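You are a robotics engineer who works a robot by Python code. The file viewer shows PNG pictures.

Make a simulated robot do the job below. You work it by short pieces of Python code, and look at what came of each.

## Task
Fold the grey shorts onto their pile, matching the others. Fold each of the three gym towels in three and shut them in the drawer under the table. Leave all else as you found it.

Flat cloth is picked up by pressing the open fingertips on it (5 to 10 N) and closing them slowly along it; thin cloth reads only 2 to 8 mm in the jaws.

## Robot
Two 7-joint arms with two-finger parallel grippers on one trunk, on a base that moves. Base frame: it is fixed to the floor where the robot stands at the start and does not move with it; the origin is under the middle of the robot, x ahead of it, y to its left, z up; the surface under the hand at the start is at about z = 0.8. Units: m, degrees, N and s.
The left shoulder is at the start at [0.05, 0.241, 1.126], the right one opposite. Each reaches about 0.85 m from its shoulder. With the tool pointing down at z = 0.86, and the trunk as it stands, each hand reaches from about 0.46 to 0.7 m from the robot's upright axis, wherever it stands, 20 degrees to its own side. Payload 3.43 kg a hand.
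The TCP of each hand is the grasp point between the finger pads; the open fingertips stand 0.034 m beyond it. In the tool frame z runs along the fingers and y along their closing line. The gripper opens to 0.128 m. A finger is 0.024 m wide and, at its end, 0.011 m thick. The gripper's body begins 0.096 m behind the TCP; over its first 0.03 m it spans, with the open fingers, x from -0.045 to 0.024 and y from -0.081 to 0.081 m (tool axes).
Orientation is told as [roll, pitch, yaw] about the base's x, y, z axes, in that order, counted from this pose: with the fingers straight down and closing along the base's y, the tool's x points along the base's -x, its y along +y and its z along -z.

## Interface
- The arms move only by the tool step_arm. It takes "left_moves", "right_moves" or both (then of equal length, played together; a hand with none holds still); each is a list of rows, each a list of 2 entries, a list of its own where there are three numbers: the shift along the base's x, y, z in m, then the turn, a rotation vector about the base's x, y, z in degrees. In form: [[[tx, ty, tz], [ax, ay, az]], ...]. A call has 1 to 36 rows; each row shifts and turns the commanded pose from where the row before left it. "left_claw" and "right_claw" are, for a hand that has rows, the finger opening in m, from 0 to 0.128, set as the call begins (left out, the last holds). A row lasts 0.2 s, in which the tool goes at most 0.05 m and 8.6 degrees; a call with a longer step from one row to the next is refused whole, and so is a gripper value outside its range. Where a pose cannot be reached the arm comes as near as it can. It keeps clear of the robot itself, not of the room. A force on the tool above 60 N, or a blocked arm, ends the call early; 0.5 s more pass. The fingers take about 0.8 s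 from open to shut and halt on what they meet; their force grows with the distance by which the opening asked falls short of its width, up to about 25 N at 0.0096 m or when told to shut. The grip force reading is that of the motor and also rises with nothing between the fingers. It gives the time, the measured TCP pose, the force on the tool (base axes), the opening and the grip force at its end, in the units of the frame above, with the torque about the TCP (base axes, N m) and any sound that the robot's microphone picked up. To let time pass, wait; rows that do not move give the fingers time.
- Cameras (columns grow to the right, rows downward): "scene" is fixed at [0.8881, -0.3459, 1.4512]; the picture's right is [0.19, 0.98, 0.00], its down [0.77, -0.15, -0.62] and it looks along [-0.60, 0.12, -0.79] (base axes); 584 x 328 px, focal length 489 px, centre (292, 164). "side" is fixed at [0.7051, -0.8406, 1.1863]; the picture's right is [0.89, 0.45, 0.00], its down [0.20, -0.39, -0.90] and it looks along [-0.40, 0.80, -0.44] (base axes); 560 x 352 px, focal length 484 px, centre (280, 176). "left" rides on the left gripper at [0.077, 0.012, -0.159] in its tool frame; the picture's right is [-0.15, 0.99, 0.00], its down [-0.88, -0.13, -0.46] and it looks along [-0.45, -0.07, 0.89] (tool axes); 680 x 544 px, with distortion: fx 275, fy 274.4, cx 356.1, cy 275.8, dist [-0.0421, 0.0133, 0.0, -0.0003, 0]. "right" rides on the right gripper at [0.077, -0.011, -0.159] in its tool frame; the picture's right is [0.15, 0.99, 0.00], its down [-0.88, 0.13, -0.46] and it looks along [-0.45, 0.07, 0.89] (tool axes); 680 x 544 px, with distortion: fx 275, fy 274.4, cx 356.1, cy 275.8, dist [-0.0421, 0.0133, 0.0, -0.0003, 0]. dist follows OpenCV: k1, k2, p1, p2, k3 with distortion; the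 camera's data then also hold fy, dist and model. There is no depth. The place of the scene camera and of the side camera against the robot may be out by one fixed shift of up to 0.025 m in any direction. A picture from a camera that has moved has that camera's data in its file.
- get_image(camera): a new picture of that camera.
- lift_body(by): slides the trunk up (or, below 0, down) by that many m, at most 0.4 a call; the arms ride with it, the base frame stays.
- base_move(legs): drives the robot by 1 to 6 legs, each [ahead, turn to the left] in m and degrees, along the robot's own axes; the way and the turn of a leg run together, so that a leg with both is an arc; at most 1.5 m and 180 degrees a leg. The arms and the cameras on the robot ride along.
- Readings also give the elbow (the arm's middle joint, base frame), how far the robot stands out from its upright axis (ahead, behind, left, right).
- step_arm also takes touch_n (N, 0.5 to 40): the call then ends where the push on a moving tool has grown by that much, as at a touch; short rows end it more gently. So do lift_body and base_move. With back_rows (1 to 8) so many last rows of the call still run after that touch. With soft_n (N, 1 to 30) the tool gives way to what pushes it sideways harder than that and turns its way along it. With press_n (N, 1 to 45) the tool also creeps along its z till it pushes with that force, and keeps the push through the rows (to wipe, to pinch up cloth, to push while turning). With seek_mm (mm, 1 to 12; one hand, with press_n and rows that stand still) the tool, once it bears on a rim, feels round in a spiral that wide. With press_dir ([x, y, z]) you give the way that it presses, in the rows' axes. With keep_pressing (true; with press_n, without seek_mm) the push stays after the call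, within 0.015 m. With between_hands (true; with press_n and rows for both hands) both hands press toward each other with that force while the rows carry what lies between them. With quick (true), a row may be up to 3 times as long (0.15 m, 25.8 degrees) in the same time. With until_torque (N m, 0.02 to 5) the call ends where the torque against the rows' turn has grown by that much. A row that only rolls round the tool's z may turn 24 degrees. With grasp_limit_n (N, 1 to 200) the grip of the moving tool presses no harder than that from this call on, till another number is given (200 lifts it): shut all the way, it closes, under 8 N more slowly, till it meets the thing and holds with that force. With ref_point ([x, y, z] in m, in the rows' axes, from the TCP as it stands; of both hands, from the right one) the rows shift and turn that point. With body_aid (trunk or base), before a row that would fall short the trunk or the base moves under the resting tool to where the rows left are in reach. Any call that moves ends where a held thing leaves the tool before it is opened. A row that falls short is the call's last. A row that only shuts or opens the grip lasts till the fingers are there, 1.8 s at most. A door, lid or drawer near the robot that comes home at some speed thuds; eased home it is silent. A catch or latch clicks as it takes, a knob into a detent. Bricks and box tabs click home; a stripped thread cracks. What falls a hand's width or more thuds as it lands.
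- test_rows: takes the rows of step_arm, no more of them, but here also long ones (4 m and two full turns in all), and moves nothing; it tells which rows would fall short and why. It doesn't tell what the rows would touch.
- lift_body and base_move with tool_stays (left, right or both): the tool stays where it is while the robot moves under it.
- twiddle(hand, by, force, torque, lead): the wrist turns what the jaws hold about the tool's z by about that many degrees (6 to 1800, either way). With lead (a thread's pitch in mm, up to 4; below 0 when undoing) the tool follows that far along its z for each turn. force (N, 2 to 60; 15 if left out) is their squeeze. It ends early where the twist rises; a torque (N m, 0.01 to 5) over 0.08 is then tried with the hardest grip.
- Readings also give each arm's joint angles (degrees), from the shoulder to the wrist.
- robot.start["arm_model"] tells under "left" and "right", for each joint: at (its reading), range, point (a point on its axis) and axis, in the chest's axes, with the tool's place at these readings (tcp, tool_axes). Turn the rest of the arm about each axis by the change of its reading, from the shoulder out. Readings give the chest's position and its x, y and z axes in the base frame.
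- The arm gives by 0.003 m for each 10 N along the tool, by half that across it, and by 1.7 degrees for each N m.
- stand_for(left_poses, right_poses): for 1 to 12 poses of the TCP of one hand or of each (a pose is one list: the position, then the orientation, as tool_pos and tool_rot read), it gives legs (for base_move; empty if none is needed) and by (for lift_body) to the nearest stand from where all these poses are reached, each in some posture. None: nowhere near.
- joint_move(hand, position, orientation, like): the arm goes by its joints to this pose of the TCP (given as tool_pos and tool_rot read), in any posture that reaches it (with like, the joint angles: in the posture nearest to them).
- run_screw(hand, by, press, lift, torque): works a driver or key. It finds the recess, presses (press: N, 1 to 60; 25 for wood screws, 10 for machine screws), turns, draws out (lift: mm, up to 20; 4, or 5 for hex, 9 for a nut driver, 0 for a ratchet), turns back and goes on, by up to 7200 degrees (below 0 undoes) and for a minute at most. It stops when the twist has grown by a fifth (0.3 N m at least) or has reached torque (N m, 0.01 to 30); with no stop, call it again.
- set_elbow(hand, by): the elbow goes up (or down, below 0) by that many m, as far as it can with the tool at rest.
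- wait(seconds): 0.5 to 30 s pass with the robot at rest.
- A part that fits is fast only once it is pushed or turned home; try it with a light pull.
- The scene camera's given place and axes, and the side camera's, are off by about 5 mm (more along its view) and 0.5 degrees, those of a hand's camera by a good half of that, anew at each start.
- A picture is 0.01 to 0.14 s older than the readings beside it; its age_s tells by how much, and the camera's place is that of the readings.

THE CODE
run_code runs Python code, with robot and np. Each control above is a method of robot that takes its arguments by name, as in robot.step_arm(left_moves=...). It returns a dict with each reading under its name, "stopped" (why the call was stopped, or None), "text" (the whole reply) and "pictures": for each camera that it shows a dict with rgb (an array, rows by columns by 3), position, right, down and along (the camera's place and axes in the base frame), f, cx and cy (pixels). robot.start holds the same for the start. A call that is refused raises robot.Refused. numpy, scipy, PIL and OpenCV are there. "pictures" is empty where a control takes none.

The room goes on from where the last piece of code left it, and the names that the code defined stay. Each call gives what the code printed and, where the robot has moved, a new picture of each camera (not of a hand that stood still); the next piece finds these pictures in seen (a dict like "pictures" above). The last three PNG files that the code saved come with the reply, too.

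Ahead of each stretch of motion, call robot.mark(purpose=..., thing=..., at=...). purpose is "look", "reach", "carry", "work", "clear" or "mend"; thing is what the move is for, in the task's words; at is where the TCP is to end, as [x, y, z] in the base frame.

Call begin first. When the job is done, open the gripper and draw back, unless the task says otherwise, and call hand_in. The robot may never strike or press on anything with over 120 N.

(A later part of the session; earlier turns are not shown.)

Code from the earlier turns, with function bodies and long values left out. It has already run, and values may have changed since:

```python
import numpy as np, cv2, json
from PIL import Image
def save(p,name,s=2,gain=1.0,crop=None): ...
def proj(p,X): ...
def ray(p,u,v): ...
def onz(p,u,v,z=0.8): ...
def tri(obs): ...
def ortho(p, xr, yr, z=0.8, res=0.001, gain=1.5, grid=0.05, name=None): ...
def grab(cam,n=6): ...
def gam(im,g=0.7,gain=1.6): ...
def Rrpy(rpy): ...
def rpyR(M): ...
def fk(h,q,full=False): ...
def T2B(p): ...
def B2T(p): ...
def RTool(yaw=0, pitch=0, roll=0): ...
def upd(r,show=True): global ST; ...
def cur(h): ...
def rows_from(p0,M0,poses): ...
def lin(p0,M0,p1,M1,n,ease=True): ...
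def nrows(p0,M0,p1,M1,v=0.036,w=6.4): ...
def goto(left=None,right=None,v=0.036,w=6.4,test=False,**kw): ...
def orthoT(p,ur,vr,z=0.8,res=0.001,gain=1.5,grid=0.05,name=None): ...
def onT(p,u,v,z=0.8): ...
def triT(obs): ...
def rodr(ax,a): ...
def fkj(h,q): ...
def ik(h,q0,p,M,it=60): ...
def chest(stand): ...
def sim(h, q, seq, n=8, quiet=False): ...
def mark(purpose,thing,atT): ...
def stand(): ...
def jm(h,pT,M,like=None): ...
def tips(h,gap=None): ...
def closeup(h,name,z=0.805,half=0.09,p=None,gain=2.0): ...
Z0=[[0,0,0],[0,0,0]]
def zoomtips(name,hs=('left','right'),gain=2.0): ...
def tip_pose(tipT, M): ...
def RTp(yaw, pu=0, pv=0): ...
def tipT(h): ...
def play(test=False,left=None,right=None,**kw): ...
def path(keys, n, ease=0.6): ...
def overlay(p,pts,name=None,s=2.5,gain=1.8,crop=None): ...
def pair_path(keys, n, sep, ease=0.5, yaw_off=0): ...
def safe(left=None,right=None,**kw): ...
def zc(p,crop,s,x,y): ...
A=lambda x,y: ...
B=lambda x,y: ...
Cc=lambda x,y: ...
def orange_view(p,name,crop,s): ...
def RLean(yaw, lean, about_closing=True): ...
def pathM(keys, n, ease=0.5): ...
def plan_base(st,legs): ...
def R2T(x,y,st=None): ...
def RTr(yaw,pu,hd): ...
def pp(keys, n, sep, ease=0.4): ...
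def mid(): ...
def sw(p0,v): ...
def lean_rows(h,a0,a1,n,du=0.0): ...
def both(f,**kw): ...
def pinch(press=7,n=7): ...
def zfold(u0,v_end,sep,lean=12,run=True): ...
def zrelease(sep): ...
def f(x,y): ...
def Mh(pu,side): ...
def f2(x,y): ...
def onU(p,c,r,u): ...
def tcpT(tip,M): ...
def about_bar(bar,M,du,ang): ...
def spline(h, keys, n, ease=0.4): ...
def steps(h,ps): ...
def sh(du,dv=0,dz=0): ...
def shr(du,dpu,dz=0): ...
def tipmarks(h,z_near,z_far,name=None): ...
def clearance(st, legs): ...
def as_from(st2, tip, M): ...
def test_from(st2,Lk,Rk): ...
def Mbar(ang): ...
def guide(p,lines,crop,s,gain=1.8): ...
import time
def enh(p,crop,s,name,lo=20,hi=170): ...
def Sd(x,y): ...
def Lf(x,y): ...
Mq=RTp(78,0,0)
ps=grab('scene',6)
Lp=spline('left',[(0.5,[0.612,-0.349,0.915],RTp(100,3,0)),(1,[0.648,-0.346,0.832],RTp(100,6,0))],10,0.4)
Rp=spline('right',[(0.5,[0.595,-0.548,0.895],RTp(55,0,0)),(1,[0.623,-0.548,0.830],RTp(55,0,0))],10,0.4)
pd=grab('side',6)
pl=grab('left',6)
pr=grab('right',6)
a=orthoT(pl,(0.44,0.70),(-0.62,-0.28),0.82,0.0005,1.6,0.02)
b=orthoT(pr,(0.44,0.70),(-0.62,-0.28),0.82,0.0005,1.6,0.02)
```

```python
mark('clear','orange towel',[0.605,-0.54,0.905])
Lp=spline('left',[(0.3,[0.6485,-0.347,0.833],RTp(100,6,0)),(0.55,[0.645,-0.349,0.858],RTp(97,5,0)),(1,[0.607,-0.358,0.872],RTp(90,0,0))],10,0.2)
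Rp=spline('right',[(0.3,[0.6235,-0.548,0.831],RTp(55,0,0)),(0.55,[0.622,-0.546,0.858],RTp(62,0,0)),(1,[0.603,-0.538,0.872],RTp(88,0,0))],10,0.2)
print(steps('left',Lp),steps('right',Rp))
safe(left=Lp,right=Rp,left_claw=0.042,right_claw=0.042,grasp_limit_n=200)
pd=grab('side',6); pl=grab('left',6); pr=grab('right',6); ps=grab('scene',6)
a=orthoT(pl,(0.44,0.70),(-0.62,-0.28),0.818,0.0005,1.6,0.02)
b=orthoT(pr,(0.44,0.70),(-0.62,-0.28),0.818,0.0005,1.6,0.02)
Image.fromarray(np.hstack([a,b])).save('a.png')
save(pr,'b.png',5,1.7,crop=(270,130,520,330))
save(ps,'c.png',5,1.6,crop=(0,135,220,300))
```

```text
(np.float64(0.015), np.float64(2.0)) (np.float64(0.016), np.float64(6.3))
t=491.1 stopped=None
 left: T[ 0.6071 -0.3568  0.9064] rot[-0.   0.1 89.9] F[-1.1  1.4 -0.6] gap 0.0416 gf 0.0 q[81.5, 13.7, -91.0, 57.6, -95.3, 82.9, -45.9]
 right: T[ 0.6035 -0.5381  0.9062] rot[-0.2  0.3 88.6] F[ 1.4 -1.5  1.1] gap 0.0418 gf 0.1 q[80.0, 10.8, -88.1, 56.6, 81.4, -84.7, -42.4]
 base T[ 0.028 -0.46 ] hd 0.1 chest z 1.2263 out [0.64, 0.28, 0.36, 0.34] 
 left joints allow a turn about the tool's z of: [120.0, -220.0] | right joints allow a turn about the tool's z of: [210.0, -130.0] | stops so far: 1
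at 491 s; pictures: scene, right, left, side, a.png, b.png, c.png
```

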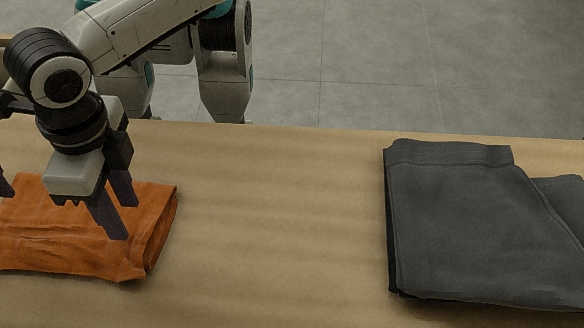

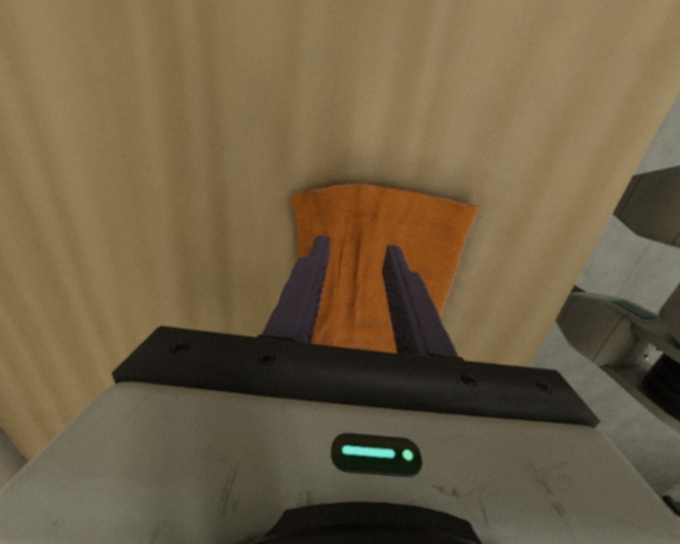

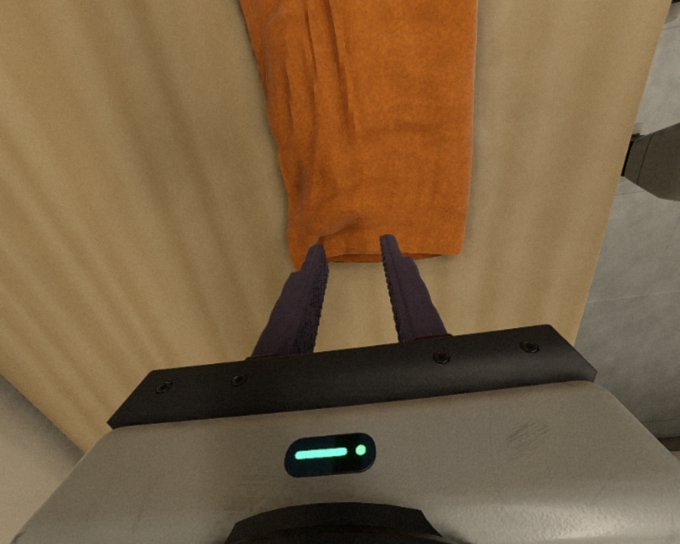

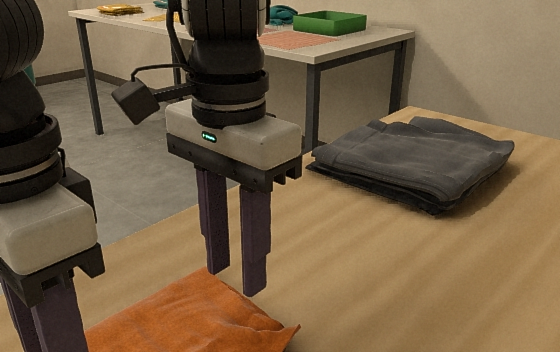

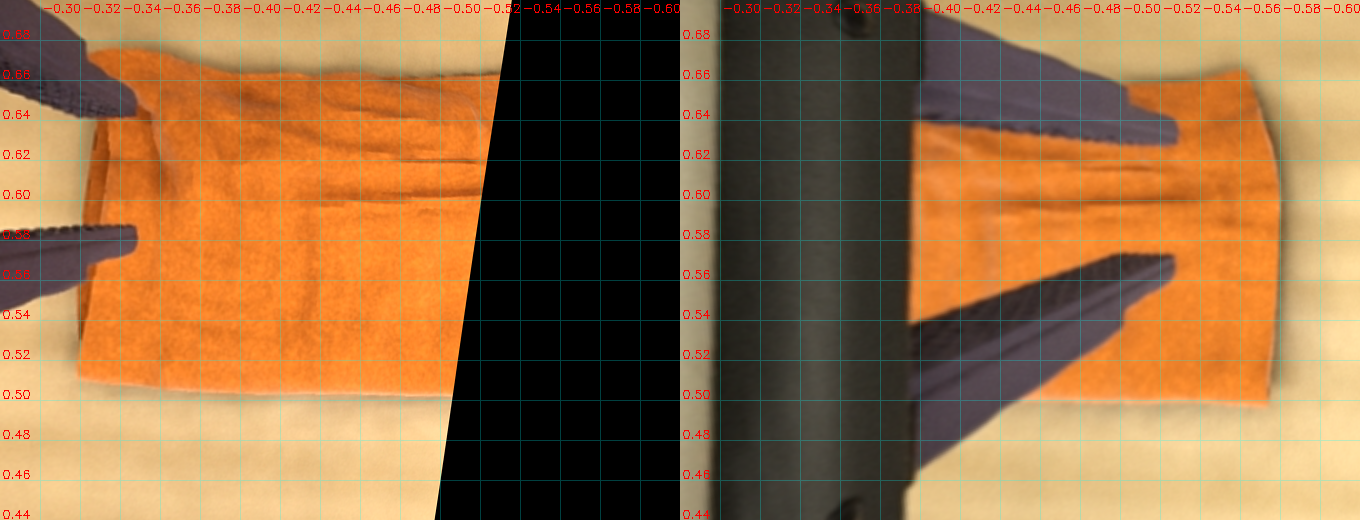

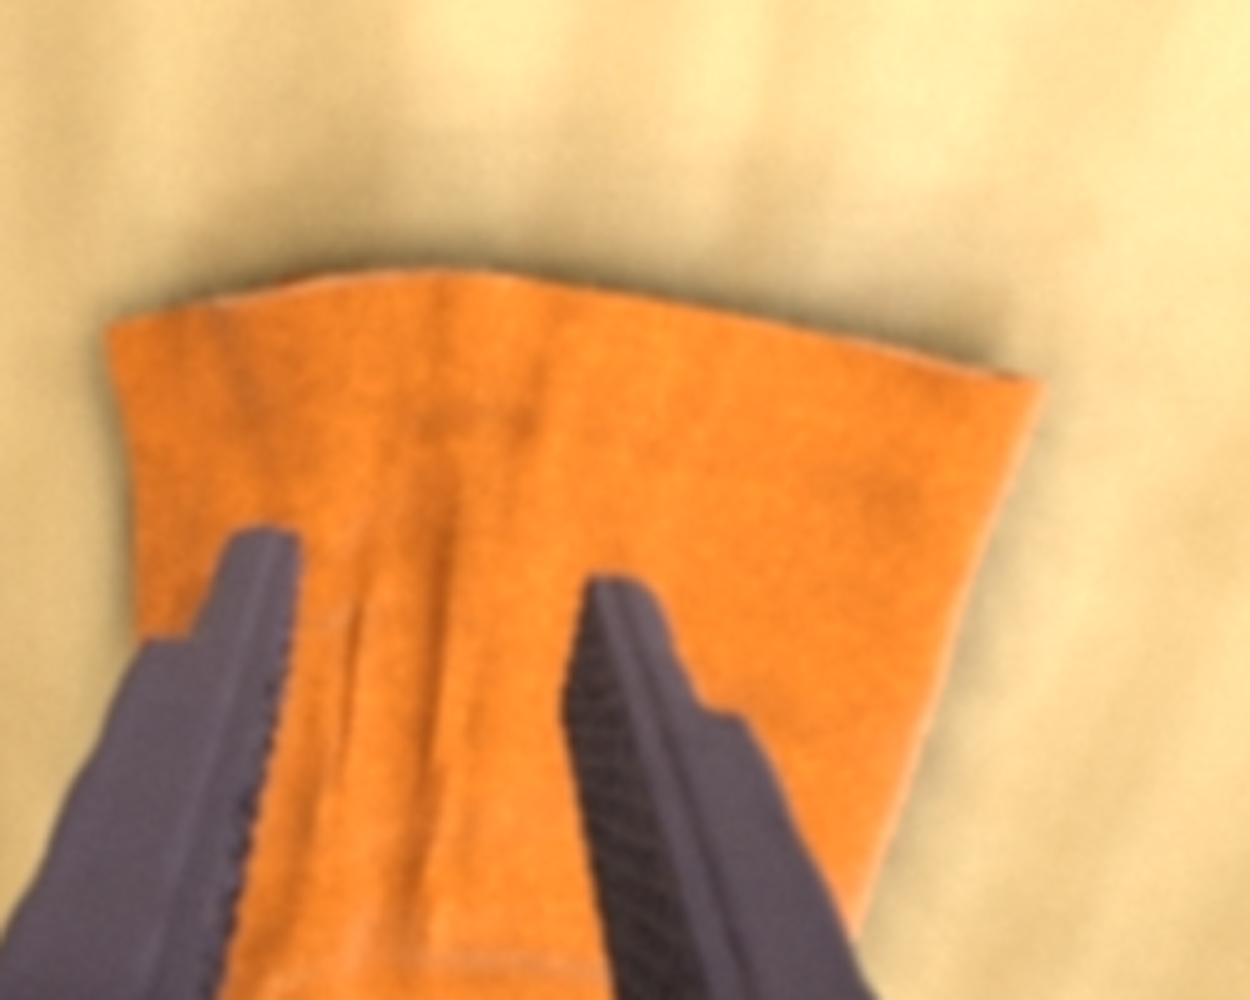

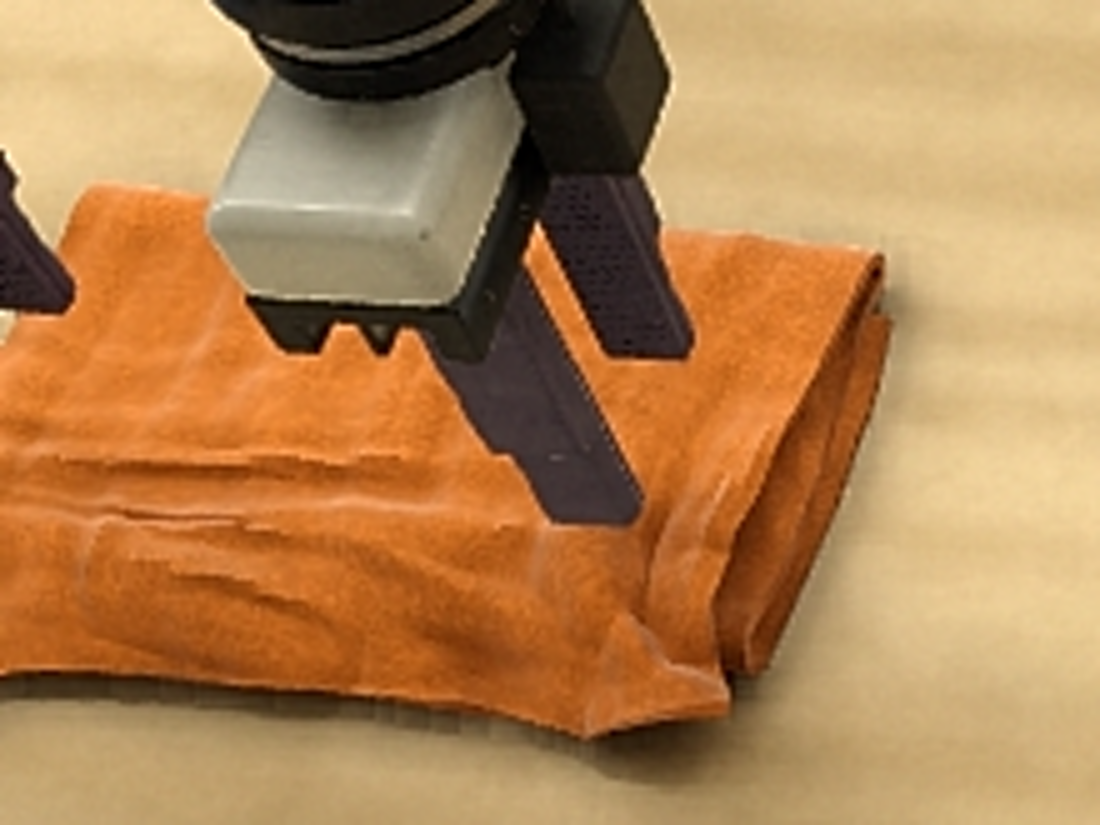

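```python
print('nose left', onT(ps,(755+.5)/5-.5,135+(672+.5)/5-.5,0.806), onT(ps,(755+.5)/5-.5,135+(660+.5)/5-.5,0.812))
gL=np.array([0.6275,-0.367,0.808]); gR=np.array([0.6215,-0.543,0.808])
for st2 in [stand(),(0.028,-0.46,0.1,1.15),(0.028,-0.46,0.1,1.10),(0.06,-0.46,0.1,1.225),(0.08,-0.46,0.1,1.225)]:
    print(np.round(st2,3))
    test_from(st2,[(gL+[0,0,0.03],RTp(90,-6,0)),(gL,RTp(90,-9,0)),(gL,RTp(90,-13,0))],[(gR+[0,0,0.03],RTp(90,-6,0)),(gR,RTp(90,-9,0)),(gR,RTp(90,-13,0))])
print([ (j['range']) for j in robot.start['arm_model']['right']['joints']] if 'joints' in robot.start['arm_model']['right'] else robot.start['arm_model']['right'].keys())
```

```text
nose left [ 0.6469 -0.3299  0.806 ] [ 0.646  -0.3287  0.812 ]
[ 0.028 -0.46   0.06   1.226]
left hand would fall short: row 2, 3 (row 2: the arm is stretched; short by 0.027 m and 3.0 degrees; no clear posture reaches the last pose from here; it does with the base 0.1 m ahead and 0.0 to the left; it does with the tool turned by [-8.0, -29.0, 0.0] degrees about the base axes; with body_aid the robot looks for a place from which the rows are in reach)
right hand would fall short: row 2, 3 (row 2: the arm is stretched; short by 0.019 m and 2.0 degrees; no clear posture reaches the last pose from here; it does with the base 0.1 m ahead and 0.0 to the left; it does with the tool turned by [-8.0, -29.0, 0.0] degrees about the base axes; with body_aid the robot looks for a place from which the rows are in reach)
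[ 0.028 -0.46   0.1    1.15 ]
left hand would fall short: row 2, 3 (row 2: the arm is stretched; short by 0.006 m and 1.0 degrees; no clear posture reaches the last pose from here; it does with the base 0.1 m ahead and 0.0 to the left; it does with the tool turned by [-8.0, -29.0, 0.0] degrees about the base axes; with body_aid the robot looks for a place from which the rows are in reach)
right hand would fall short: row 3 (row 3: joint 4 at its end (1 is at the shoulder); short by 0.003 m and 4.0 degrees; no clear posture reaches the last pose from here; it does with the base 0.1 m ahead and 0.0 to the left; it does with the tool turned by [-8.0, -29.0, 0.0] degrees about the base axes; with body_aid the robot looks for a place from which the rows are in reach)
[ 0.028 -0.46   0.1    1.1  ]
left hand would fall short: row 3 (row 3: the arm is stretched; short by 0.003 m and 4.0 degrees; no clear posture reaches the last pose from here; it does with the base 0.1 m ahead and 0.0 to the left; it does with the tool turned by [-8.0, -29.0, 0.0] degrees about the base axes; with body_aid the robot looks for a place from which the rows are in reach)
right hand would fall short: row 3 (row 3: the arm is stretched; short by 0.002 m and 3.0 degrees; no clear posture reaches the last pose from here; it does with the base 0.1 m ahead and 0.0 to the left; it does with the tool turned by [-4.0, -14.0, 0.0] degrees about the base axes; with body_aid the robot looks for a place from which the rows are in reach)
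[ 0.06  -0.46   0.1    1.225]
every row is in reach
[ 0.08  -0.46   0.1    1.225]
every row is in reach
dict_keys(['at', 'range', 'point', 'axis', 'slides', 'tcp', 'tool_axes'])
at 491 s; pictures: scene, side
```

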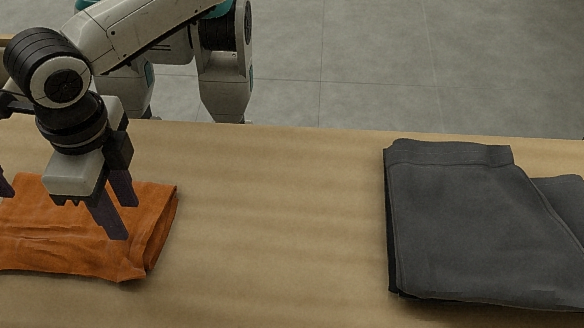

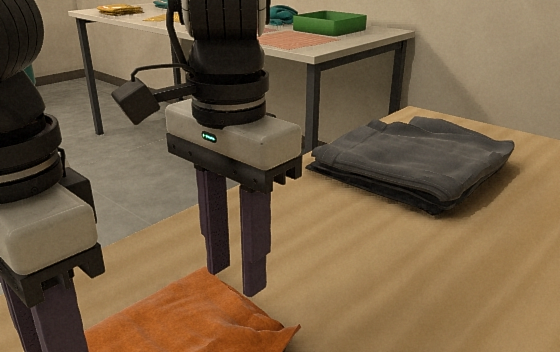

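```python
gL=np.array([0.629,-0.367,0.815]); gR=np.array([0.624,-0.543,0.815]); Mg=RTp(90,-9,0)
mark('reach','orange towel',tcpT([0.624,-0.543,0.808],Mg))
upd(robot.base_move(legs=[[0.045,0]]))
Lp=spline('left',[(0.6,gL+[0.006,0,0.028],RTp(90,-7,0)),(1,gL,Mg)],6)
Rp=spline('right',[(0.6,gR+[0.006,0,0.028],RTp(90,-7,0)),(1,gR,Mg)],6)
print(steps('left',Lp),steps('right',Rp))
r=safe(left=Lp,right=Rp,left_claw=0.046,right_claw=0.046)
if r is not None and r['stopped'] is None:
    upd(robot.step_arm(left_moves=[Z0]*6,right_moves=[Z0]*6,press_n=8,press_dir=[0,0,-1],keep_pressing=True))
print(tipT('left'),tipT('right'))
zoomtips('a.png')
ps=grab('scene',6); save(ps,'c.png',5,1.6,crop=(0,135,220,300))
```

```text
t=492.3 stopped=None
 left: T[ 0.6534 -0.3573  0.9061] rot[ 0.1  0.2 89.9] F[ 0.4  0.4 -1.7] gap 0.0416 gf 0.0 q[81.5, 13.7, -91.0, 57.6, -95.2, 83.0, -45.9]
 right: T[ 0.6501 -0.5381  0.9058] rot[-0.2  0.3 88.4] F[ 0.7 -0.7  0.6] gap 0.0418 gf 0.1 q[80.0, 10.8, -88.1, 56.7, 81.4, -84.7, -42.2]
 base T[ 0.076 -0.462] hd -0.0 chest z 1.2263 out [0.64, 0.28, 0.36, 0.34] 
 stops so far: 1
(np.float64(0.012), np.float64(2.2)) (np.float64(0.012), np.float64(2.4))
t=493.8 stopped=None
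 left: T[ 0.6339 -0.3674  0.849 ] rot[ 9.  -0.1 90. ] F[0.  1.1 0.2] gap 0.0458 gf 0.0 q[75.8, 5.3, -91.6, 41.3, -92.0, 84.8, -54.0]
 right: T[ 0.6297 -0.5432  0.8488] rot[ 8.9 -0.1 90. ] F[ 0.6 -0.8  0.9] gap 0.0458 gf 0.1 q[74.1, 5.7, -87.5, 43.1, 84.1, -86.1, -52.4]
 base T[ 0.076 -0.462] hd -0.0 chest z 1.2264 out [0.65, 0.28, 0.31, 0.32] 
 left joints allow a turn about the tool's z of: [110.0, -220.0] | right joints allow a turn about the tool's z of: [220.0, -120.0] | stops so far: 1
t=495.2 stopped=None
 left: T[ 0.6339 -0.3675  0.8421] rot[ 8.7 -0.2 90. ] F[-2.8  3.4  7. ] gap 0.0454 gf 0.1 q[75.1, 4.7, -91.8, 39.9, -92.4, 83.9, -54.5]
 right: T[ 0.6291 -0.543   0.8417] rot[ 8.6 -0.1 90. ] F[ 1.1 -0.4  7.9] gap 0.0456 gf 0.0 q[73.4, 5.1, -87.6, 42.0, 83.5, -85.3, -52.9]
 base T[ 0.076 -0.462] hd -0.0 chest z 1.2265 out [0.65, 0.28, 0.31, 0.31] 
 left joints allow a turn about the tool's z of: [110.0, -220.0] | right joints allow a turn about the tool's z of: [220.0, -110.0] | stops so far: 1
[ 0.62871208 -0.36741972  0.80849141] [ 0.6240264  -0.54297836  0.80808233]
at 495 s; pictures: scene, right, left, side, a.png, c.png
```

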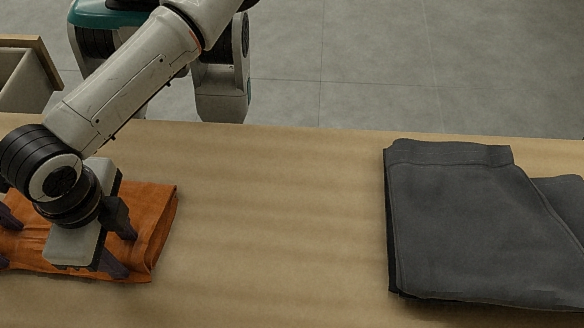

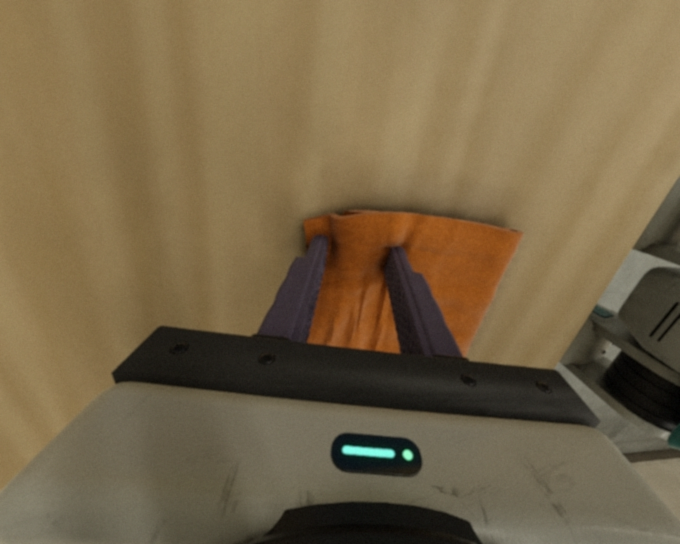

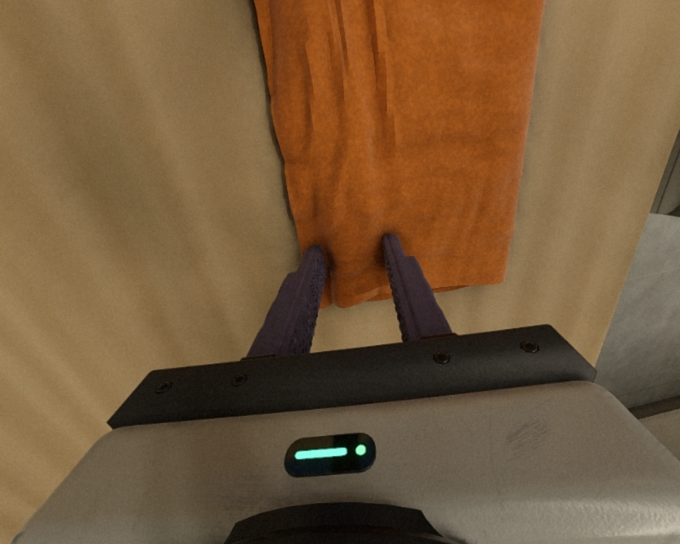

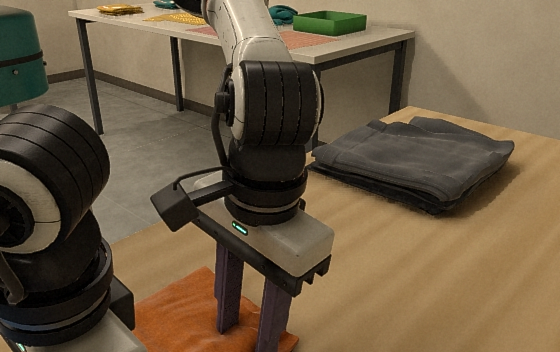

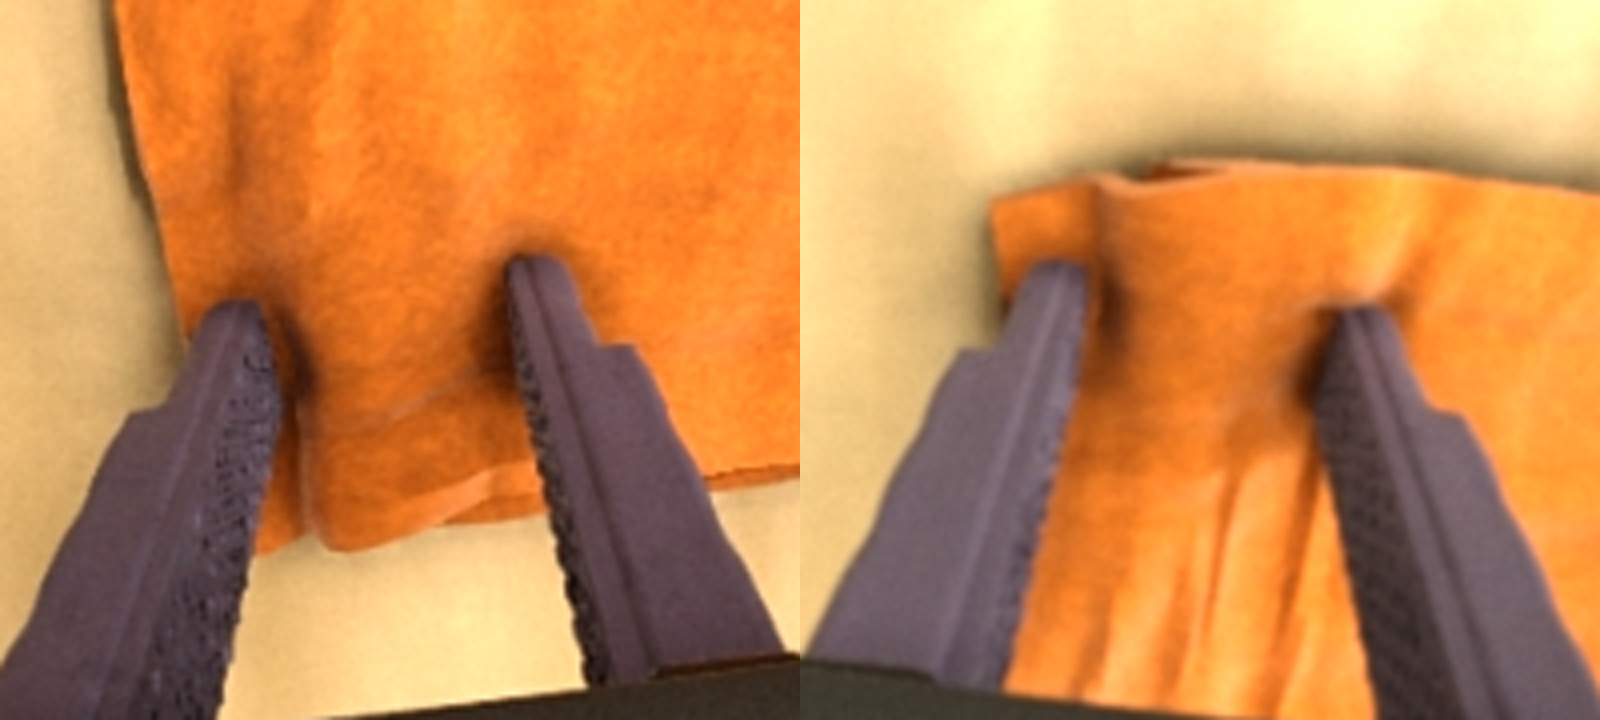

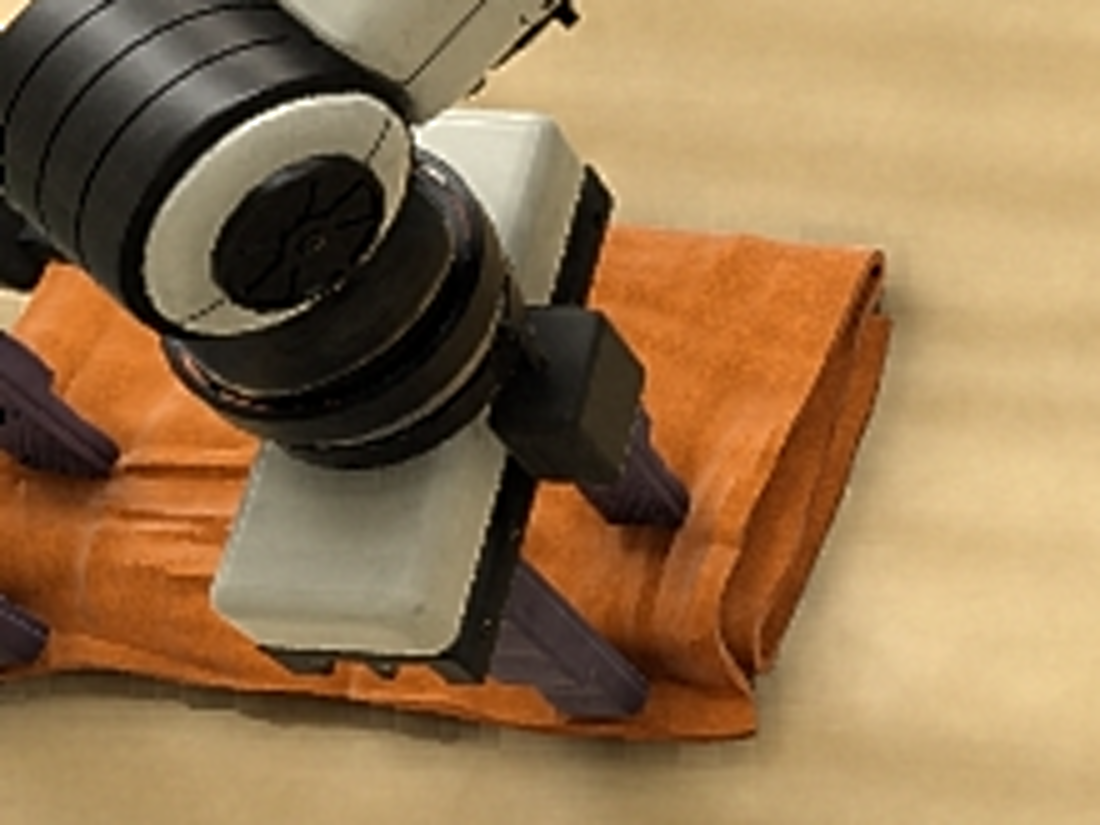

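```python
rw=[shr(0.0003,-1.0),shr(0.0003,-1.0),shr(0.0003,-1.0),shr(0,-0.5),Z0,Z0]
upd(robot.step_arm(left_moves=rw,right_moves=rw,press_n=8,press_dir=[0,0,-1],left_claw=0,right_claw=0,grasp_limit_n=7.9))
rw=[Z0]*3
upd(robot.step_arm(left_moves=rw,right_moves=rw,press_n=8,press_dir=[0,0,-1],left_claw=0,right_claw=0,grasp_limit_n=18))
print(tipT('left'),tipT('right'))
zoomtips('a.png')
ps=grab('scene',6); save(ps,'c.png',5,1.6,crop=(0,135,220,300))
```

```text
t=498.4 stopped=None
 left: T[ 0.6352 -0.3674  0.8412] rot[12.4  0.3 89.9] F[0.6 0.7 7.1] gap 0.0175 gf 5.8 q[74.8, -1.0, -90.9, 27.0, -90.3, 87.0, -62.2]
 right: T[ 0.6297 -0.5427  0.8411] rot[12.5 -0.1 90.3] F[ 1.  -1.1  5.4] gap 0.0175 gf 6.1 q[73.5, -0.3, -86.5, 30.2, 85.1, -88.3, -59.8]
 base T[ 0.076 -0.462] hd -0.0 chest z 1.2264 out [0.66, 0.28, 0.29, 0.29] 
 left joints allow a turn about the tool's z of: [110.0, -230.0] | right joints allow a turn about the tool's z of: [230.0, -110.0] | stops so far: 1
t=499.4 stopped=None
 left: T[ 0.6345 -0.3675  0.8414] rot[12.5  0.3 89.8] F[-0.2 -0.9  7.8] gap 0.0129 gf 16.7 q[74.8, -1.0, -90.9, 27.2, -90.2, 87.1, -62.1]
 right: T[ 0.6297 -0.5427  0.8408] rot[12.5 -0.1 90.3] F[-0.4 -0.8  7.6] gap 0.015 gf 15.2 q[73.4, -0.6, -86.5, 29.6, 85.0, -88.3, -60.1]
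 base T[ 0.076 -0.462] hd -0.0 chest z 1.2264 out [0.66, 0.28, 0.29, 0.29] 
 left joints allow a turn about the tool's z of: [110.0, -230.0] | right joints allow a turn about the tool's z of: [230.0, -110.0] | stops so far: 1
[ 0.62710093 -0.36762745  0.80820639] [ 0.62237737 -0.5426443   0.80760599]
at 499 s; pictures: scene, right, left, side, a.png, c.png
```

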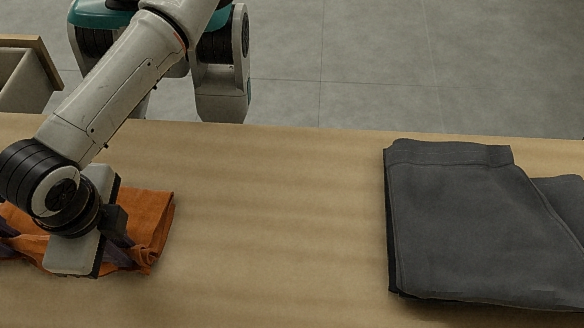

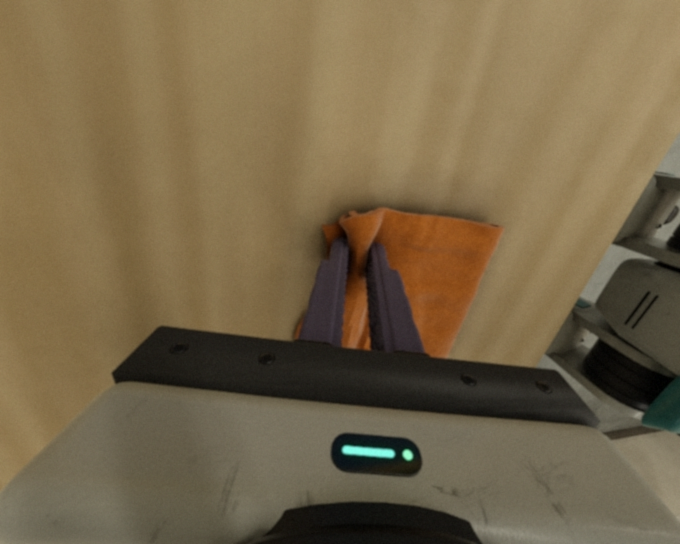

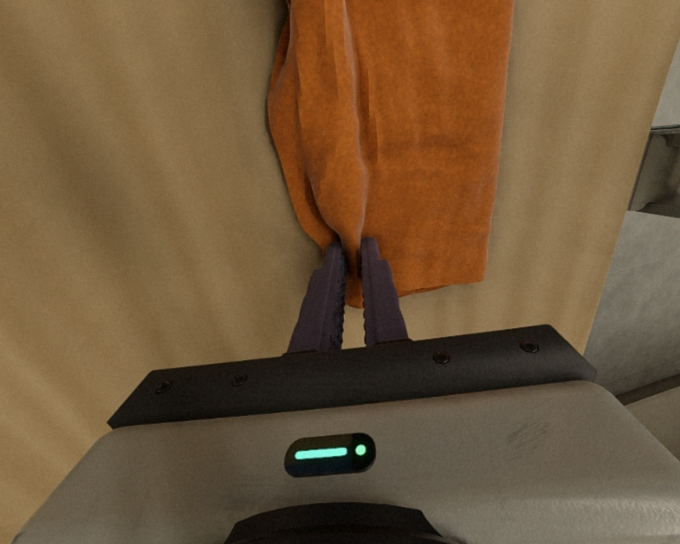

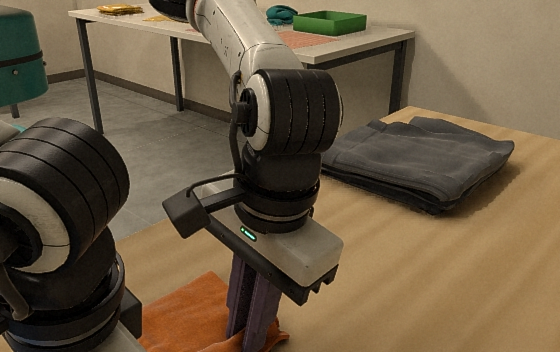

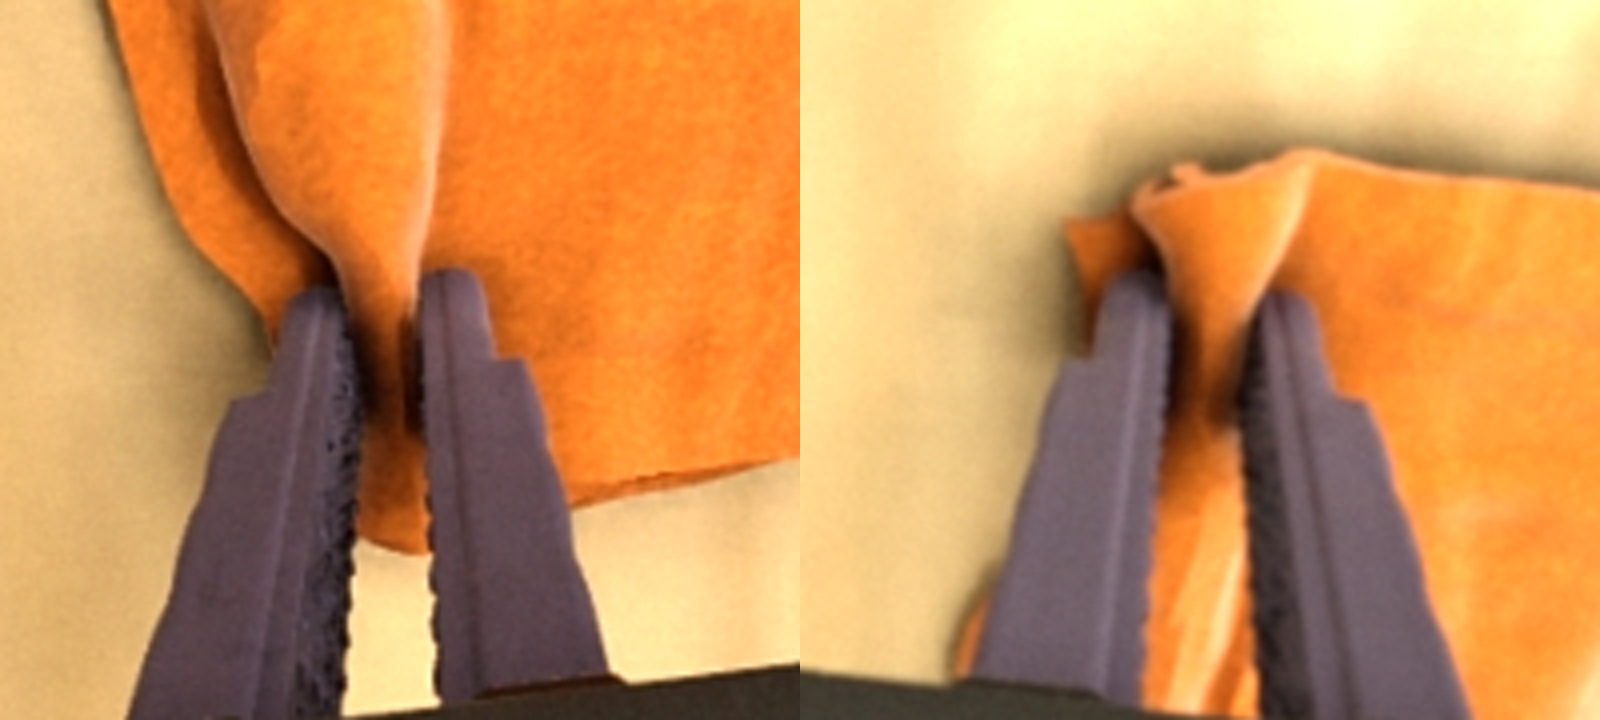

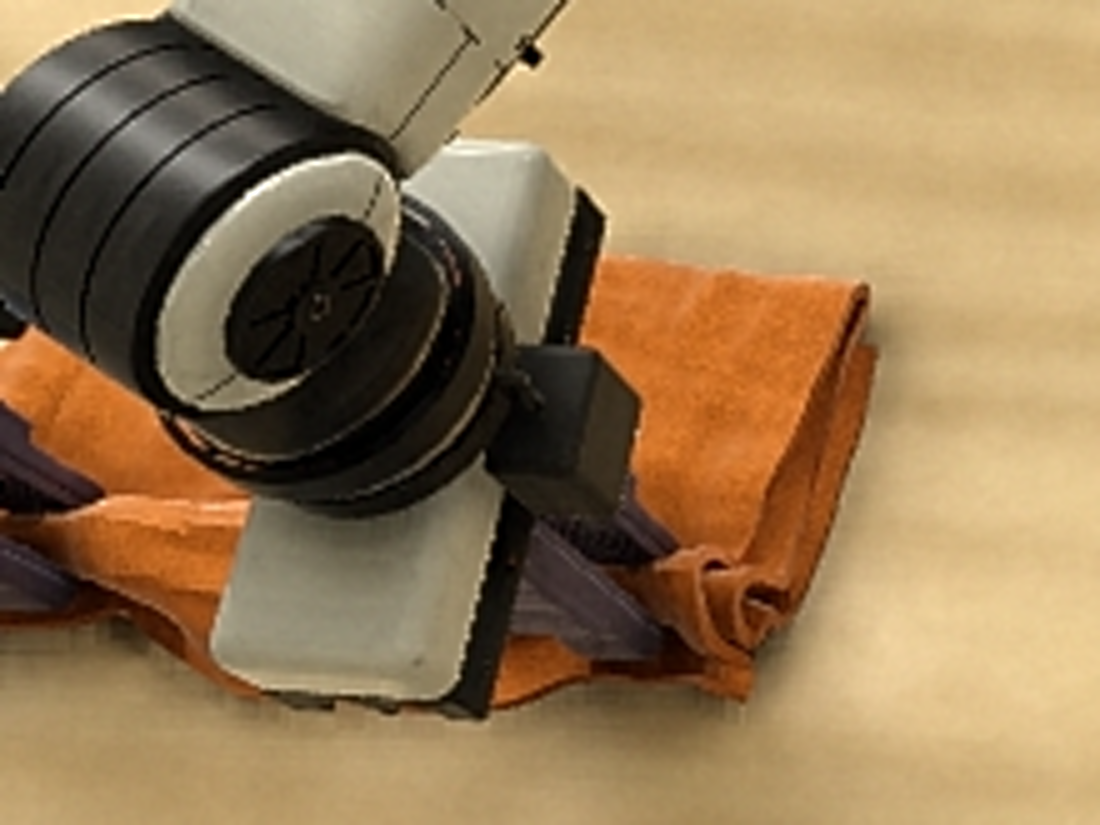

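```python
mark('carry','orange towel',[0.275,-1.088,0.71])
a,b=tipT('left'),tipT('right'); m=(a+b)/2; SEPO=float(np.linalg.norm((a-b)[:2])); an=np.degrees(np.arctan2(a[1]-b[1],a[0]-b[0])); print(m,SEPO,an)
Lp,Rp=pair_path([(0,m[0],m[1],m[2],an,-12.5,0),(0.25,m[0]-0.008,m[1],0.845,an+0.3,-9,0),(0.6,m[0]-0.04,m[1],0.915,89.5,-1,0),(1,0.555,m[1]-0.005,0.975,90,6,0)],12,SEPO,0.4,yaw_off=1.5)
print(steps('left',Lp),steps('right',Rp))
safe(left=Lp,right=Rp)
print(tipT('left'),tipT('right'))
time.sleep(1.5)
zoomtips('a.png')
pd=grab('side',4); save(pd,'b.png',3,1.6,crop=(0,60,330,352))
ps=grab('scene',6); save(ps,'c.png',5,1.6,crop=(0,80,220,240))
print(robot.get_image(camera='side')['text'][:600])
```

```text
[ 0.62473915 -0.45513587  0.80790619] 0.17508058423173017 88.45400937586926
(np.float64(0.025), np.float64(2.5)) (np.float64(0.025), np.float64(2.5))
t=502.2 stopped=None
 left: T[ 0.5524 -0.3719  1.0043] rot[-6.  -0.3 92.1] F[ 0.7 -0.1 -1. ] gap 0.0125 gf 15.3 q[90.0, 26.4, -87.7, 97.3, -95.5, 90.8, -17.2]
 right: T[ 0.5516 -0.5488  1.0051] rot[-5.9  0.1 91.2] F[ 1.9 -0.4 -0.4] gap 0.0146 gf 13.7 q[85.4, 27.1, -81.7, 98.0, 81.2, -94.7, -21.2]
 base T[ 0.076 -0.462] hd -0.0 chest z 1.2258 out [0.54, 0.28, 0.42, 0.43] 
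 left joints allow a turn about the tool's z of: [150.0, -190.0] | right joints allow a turn about the tool's z of: [200.0, -150.0] | stops so far: 1
[ 0.55593303 -0.3716366   0.97048672] [ 0.55510932 -0.5487619   0.97128016]
taken
at 504 s; pictures: scene, right, left, side, a.png, b.png, c.png
```

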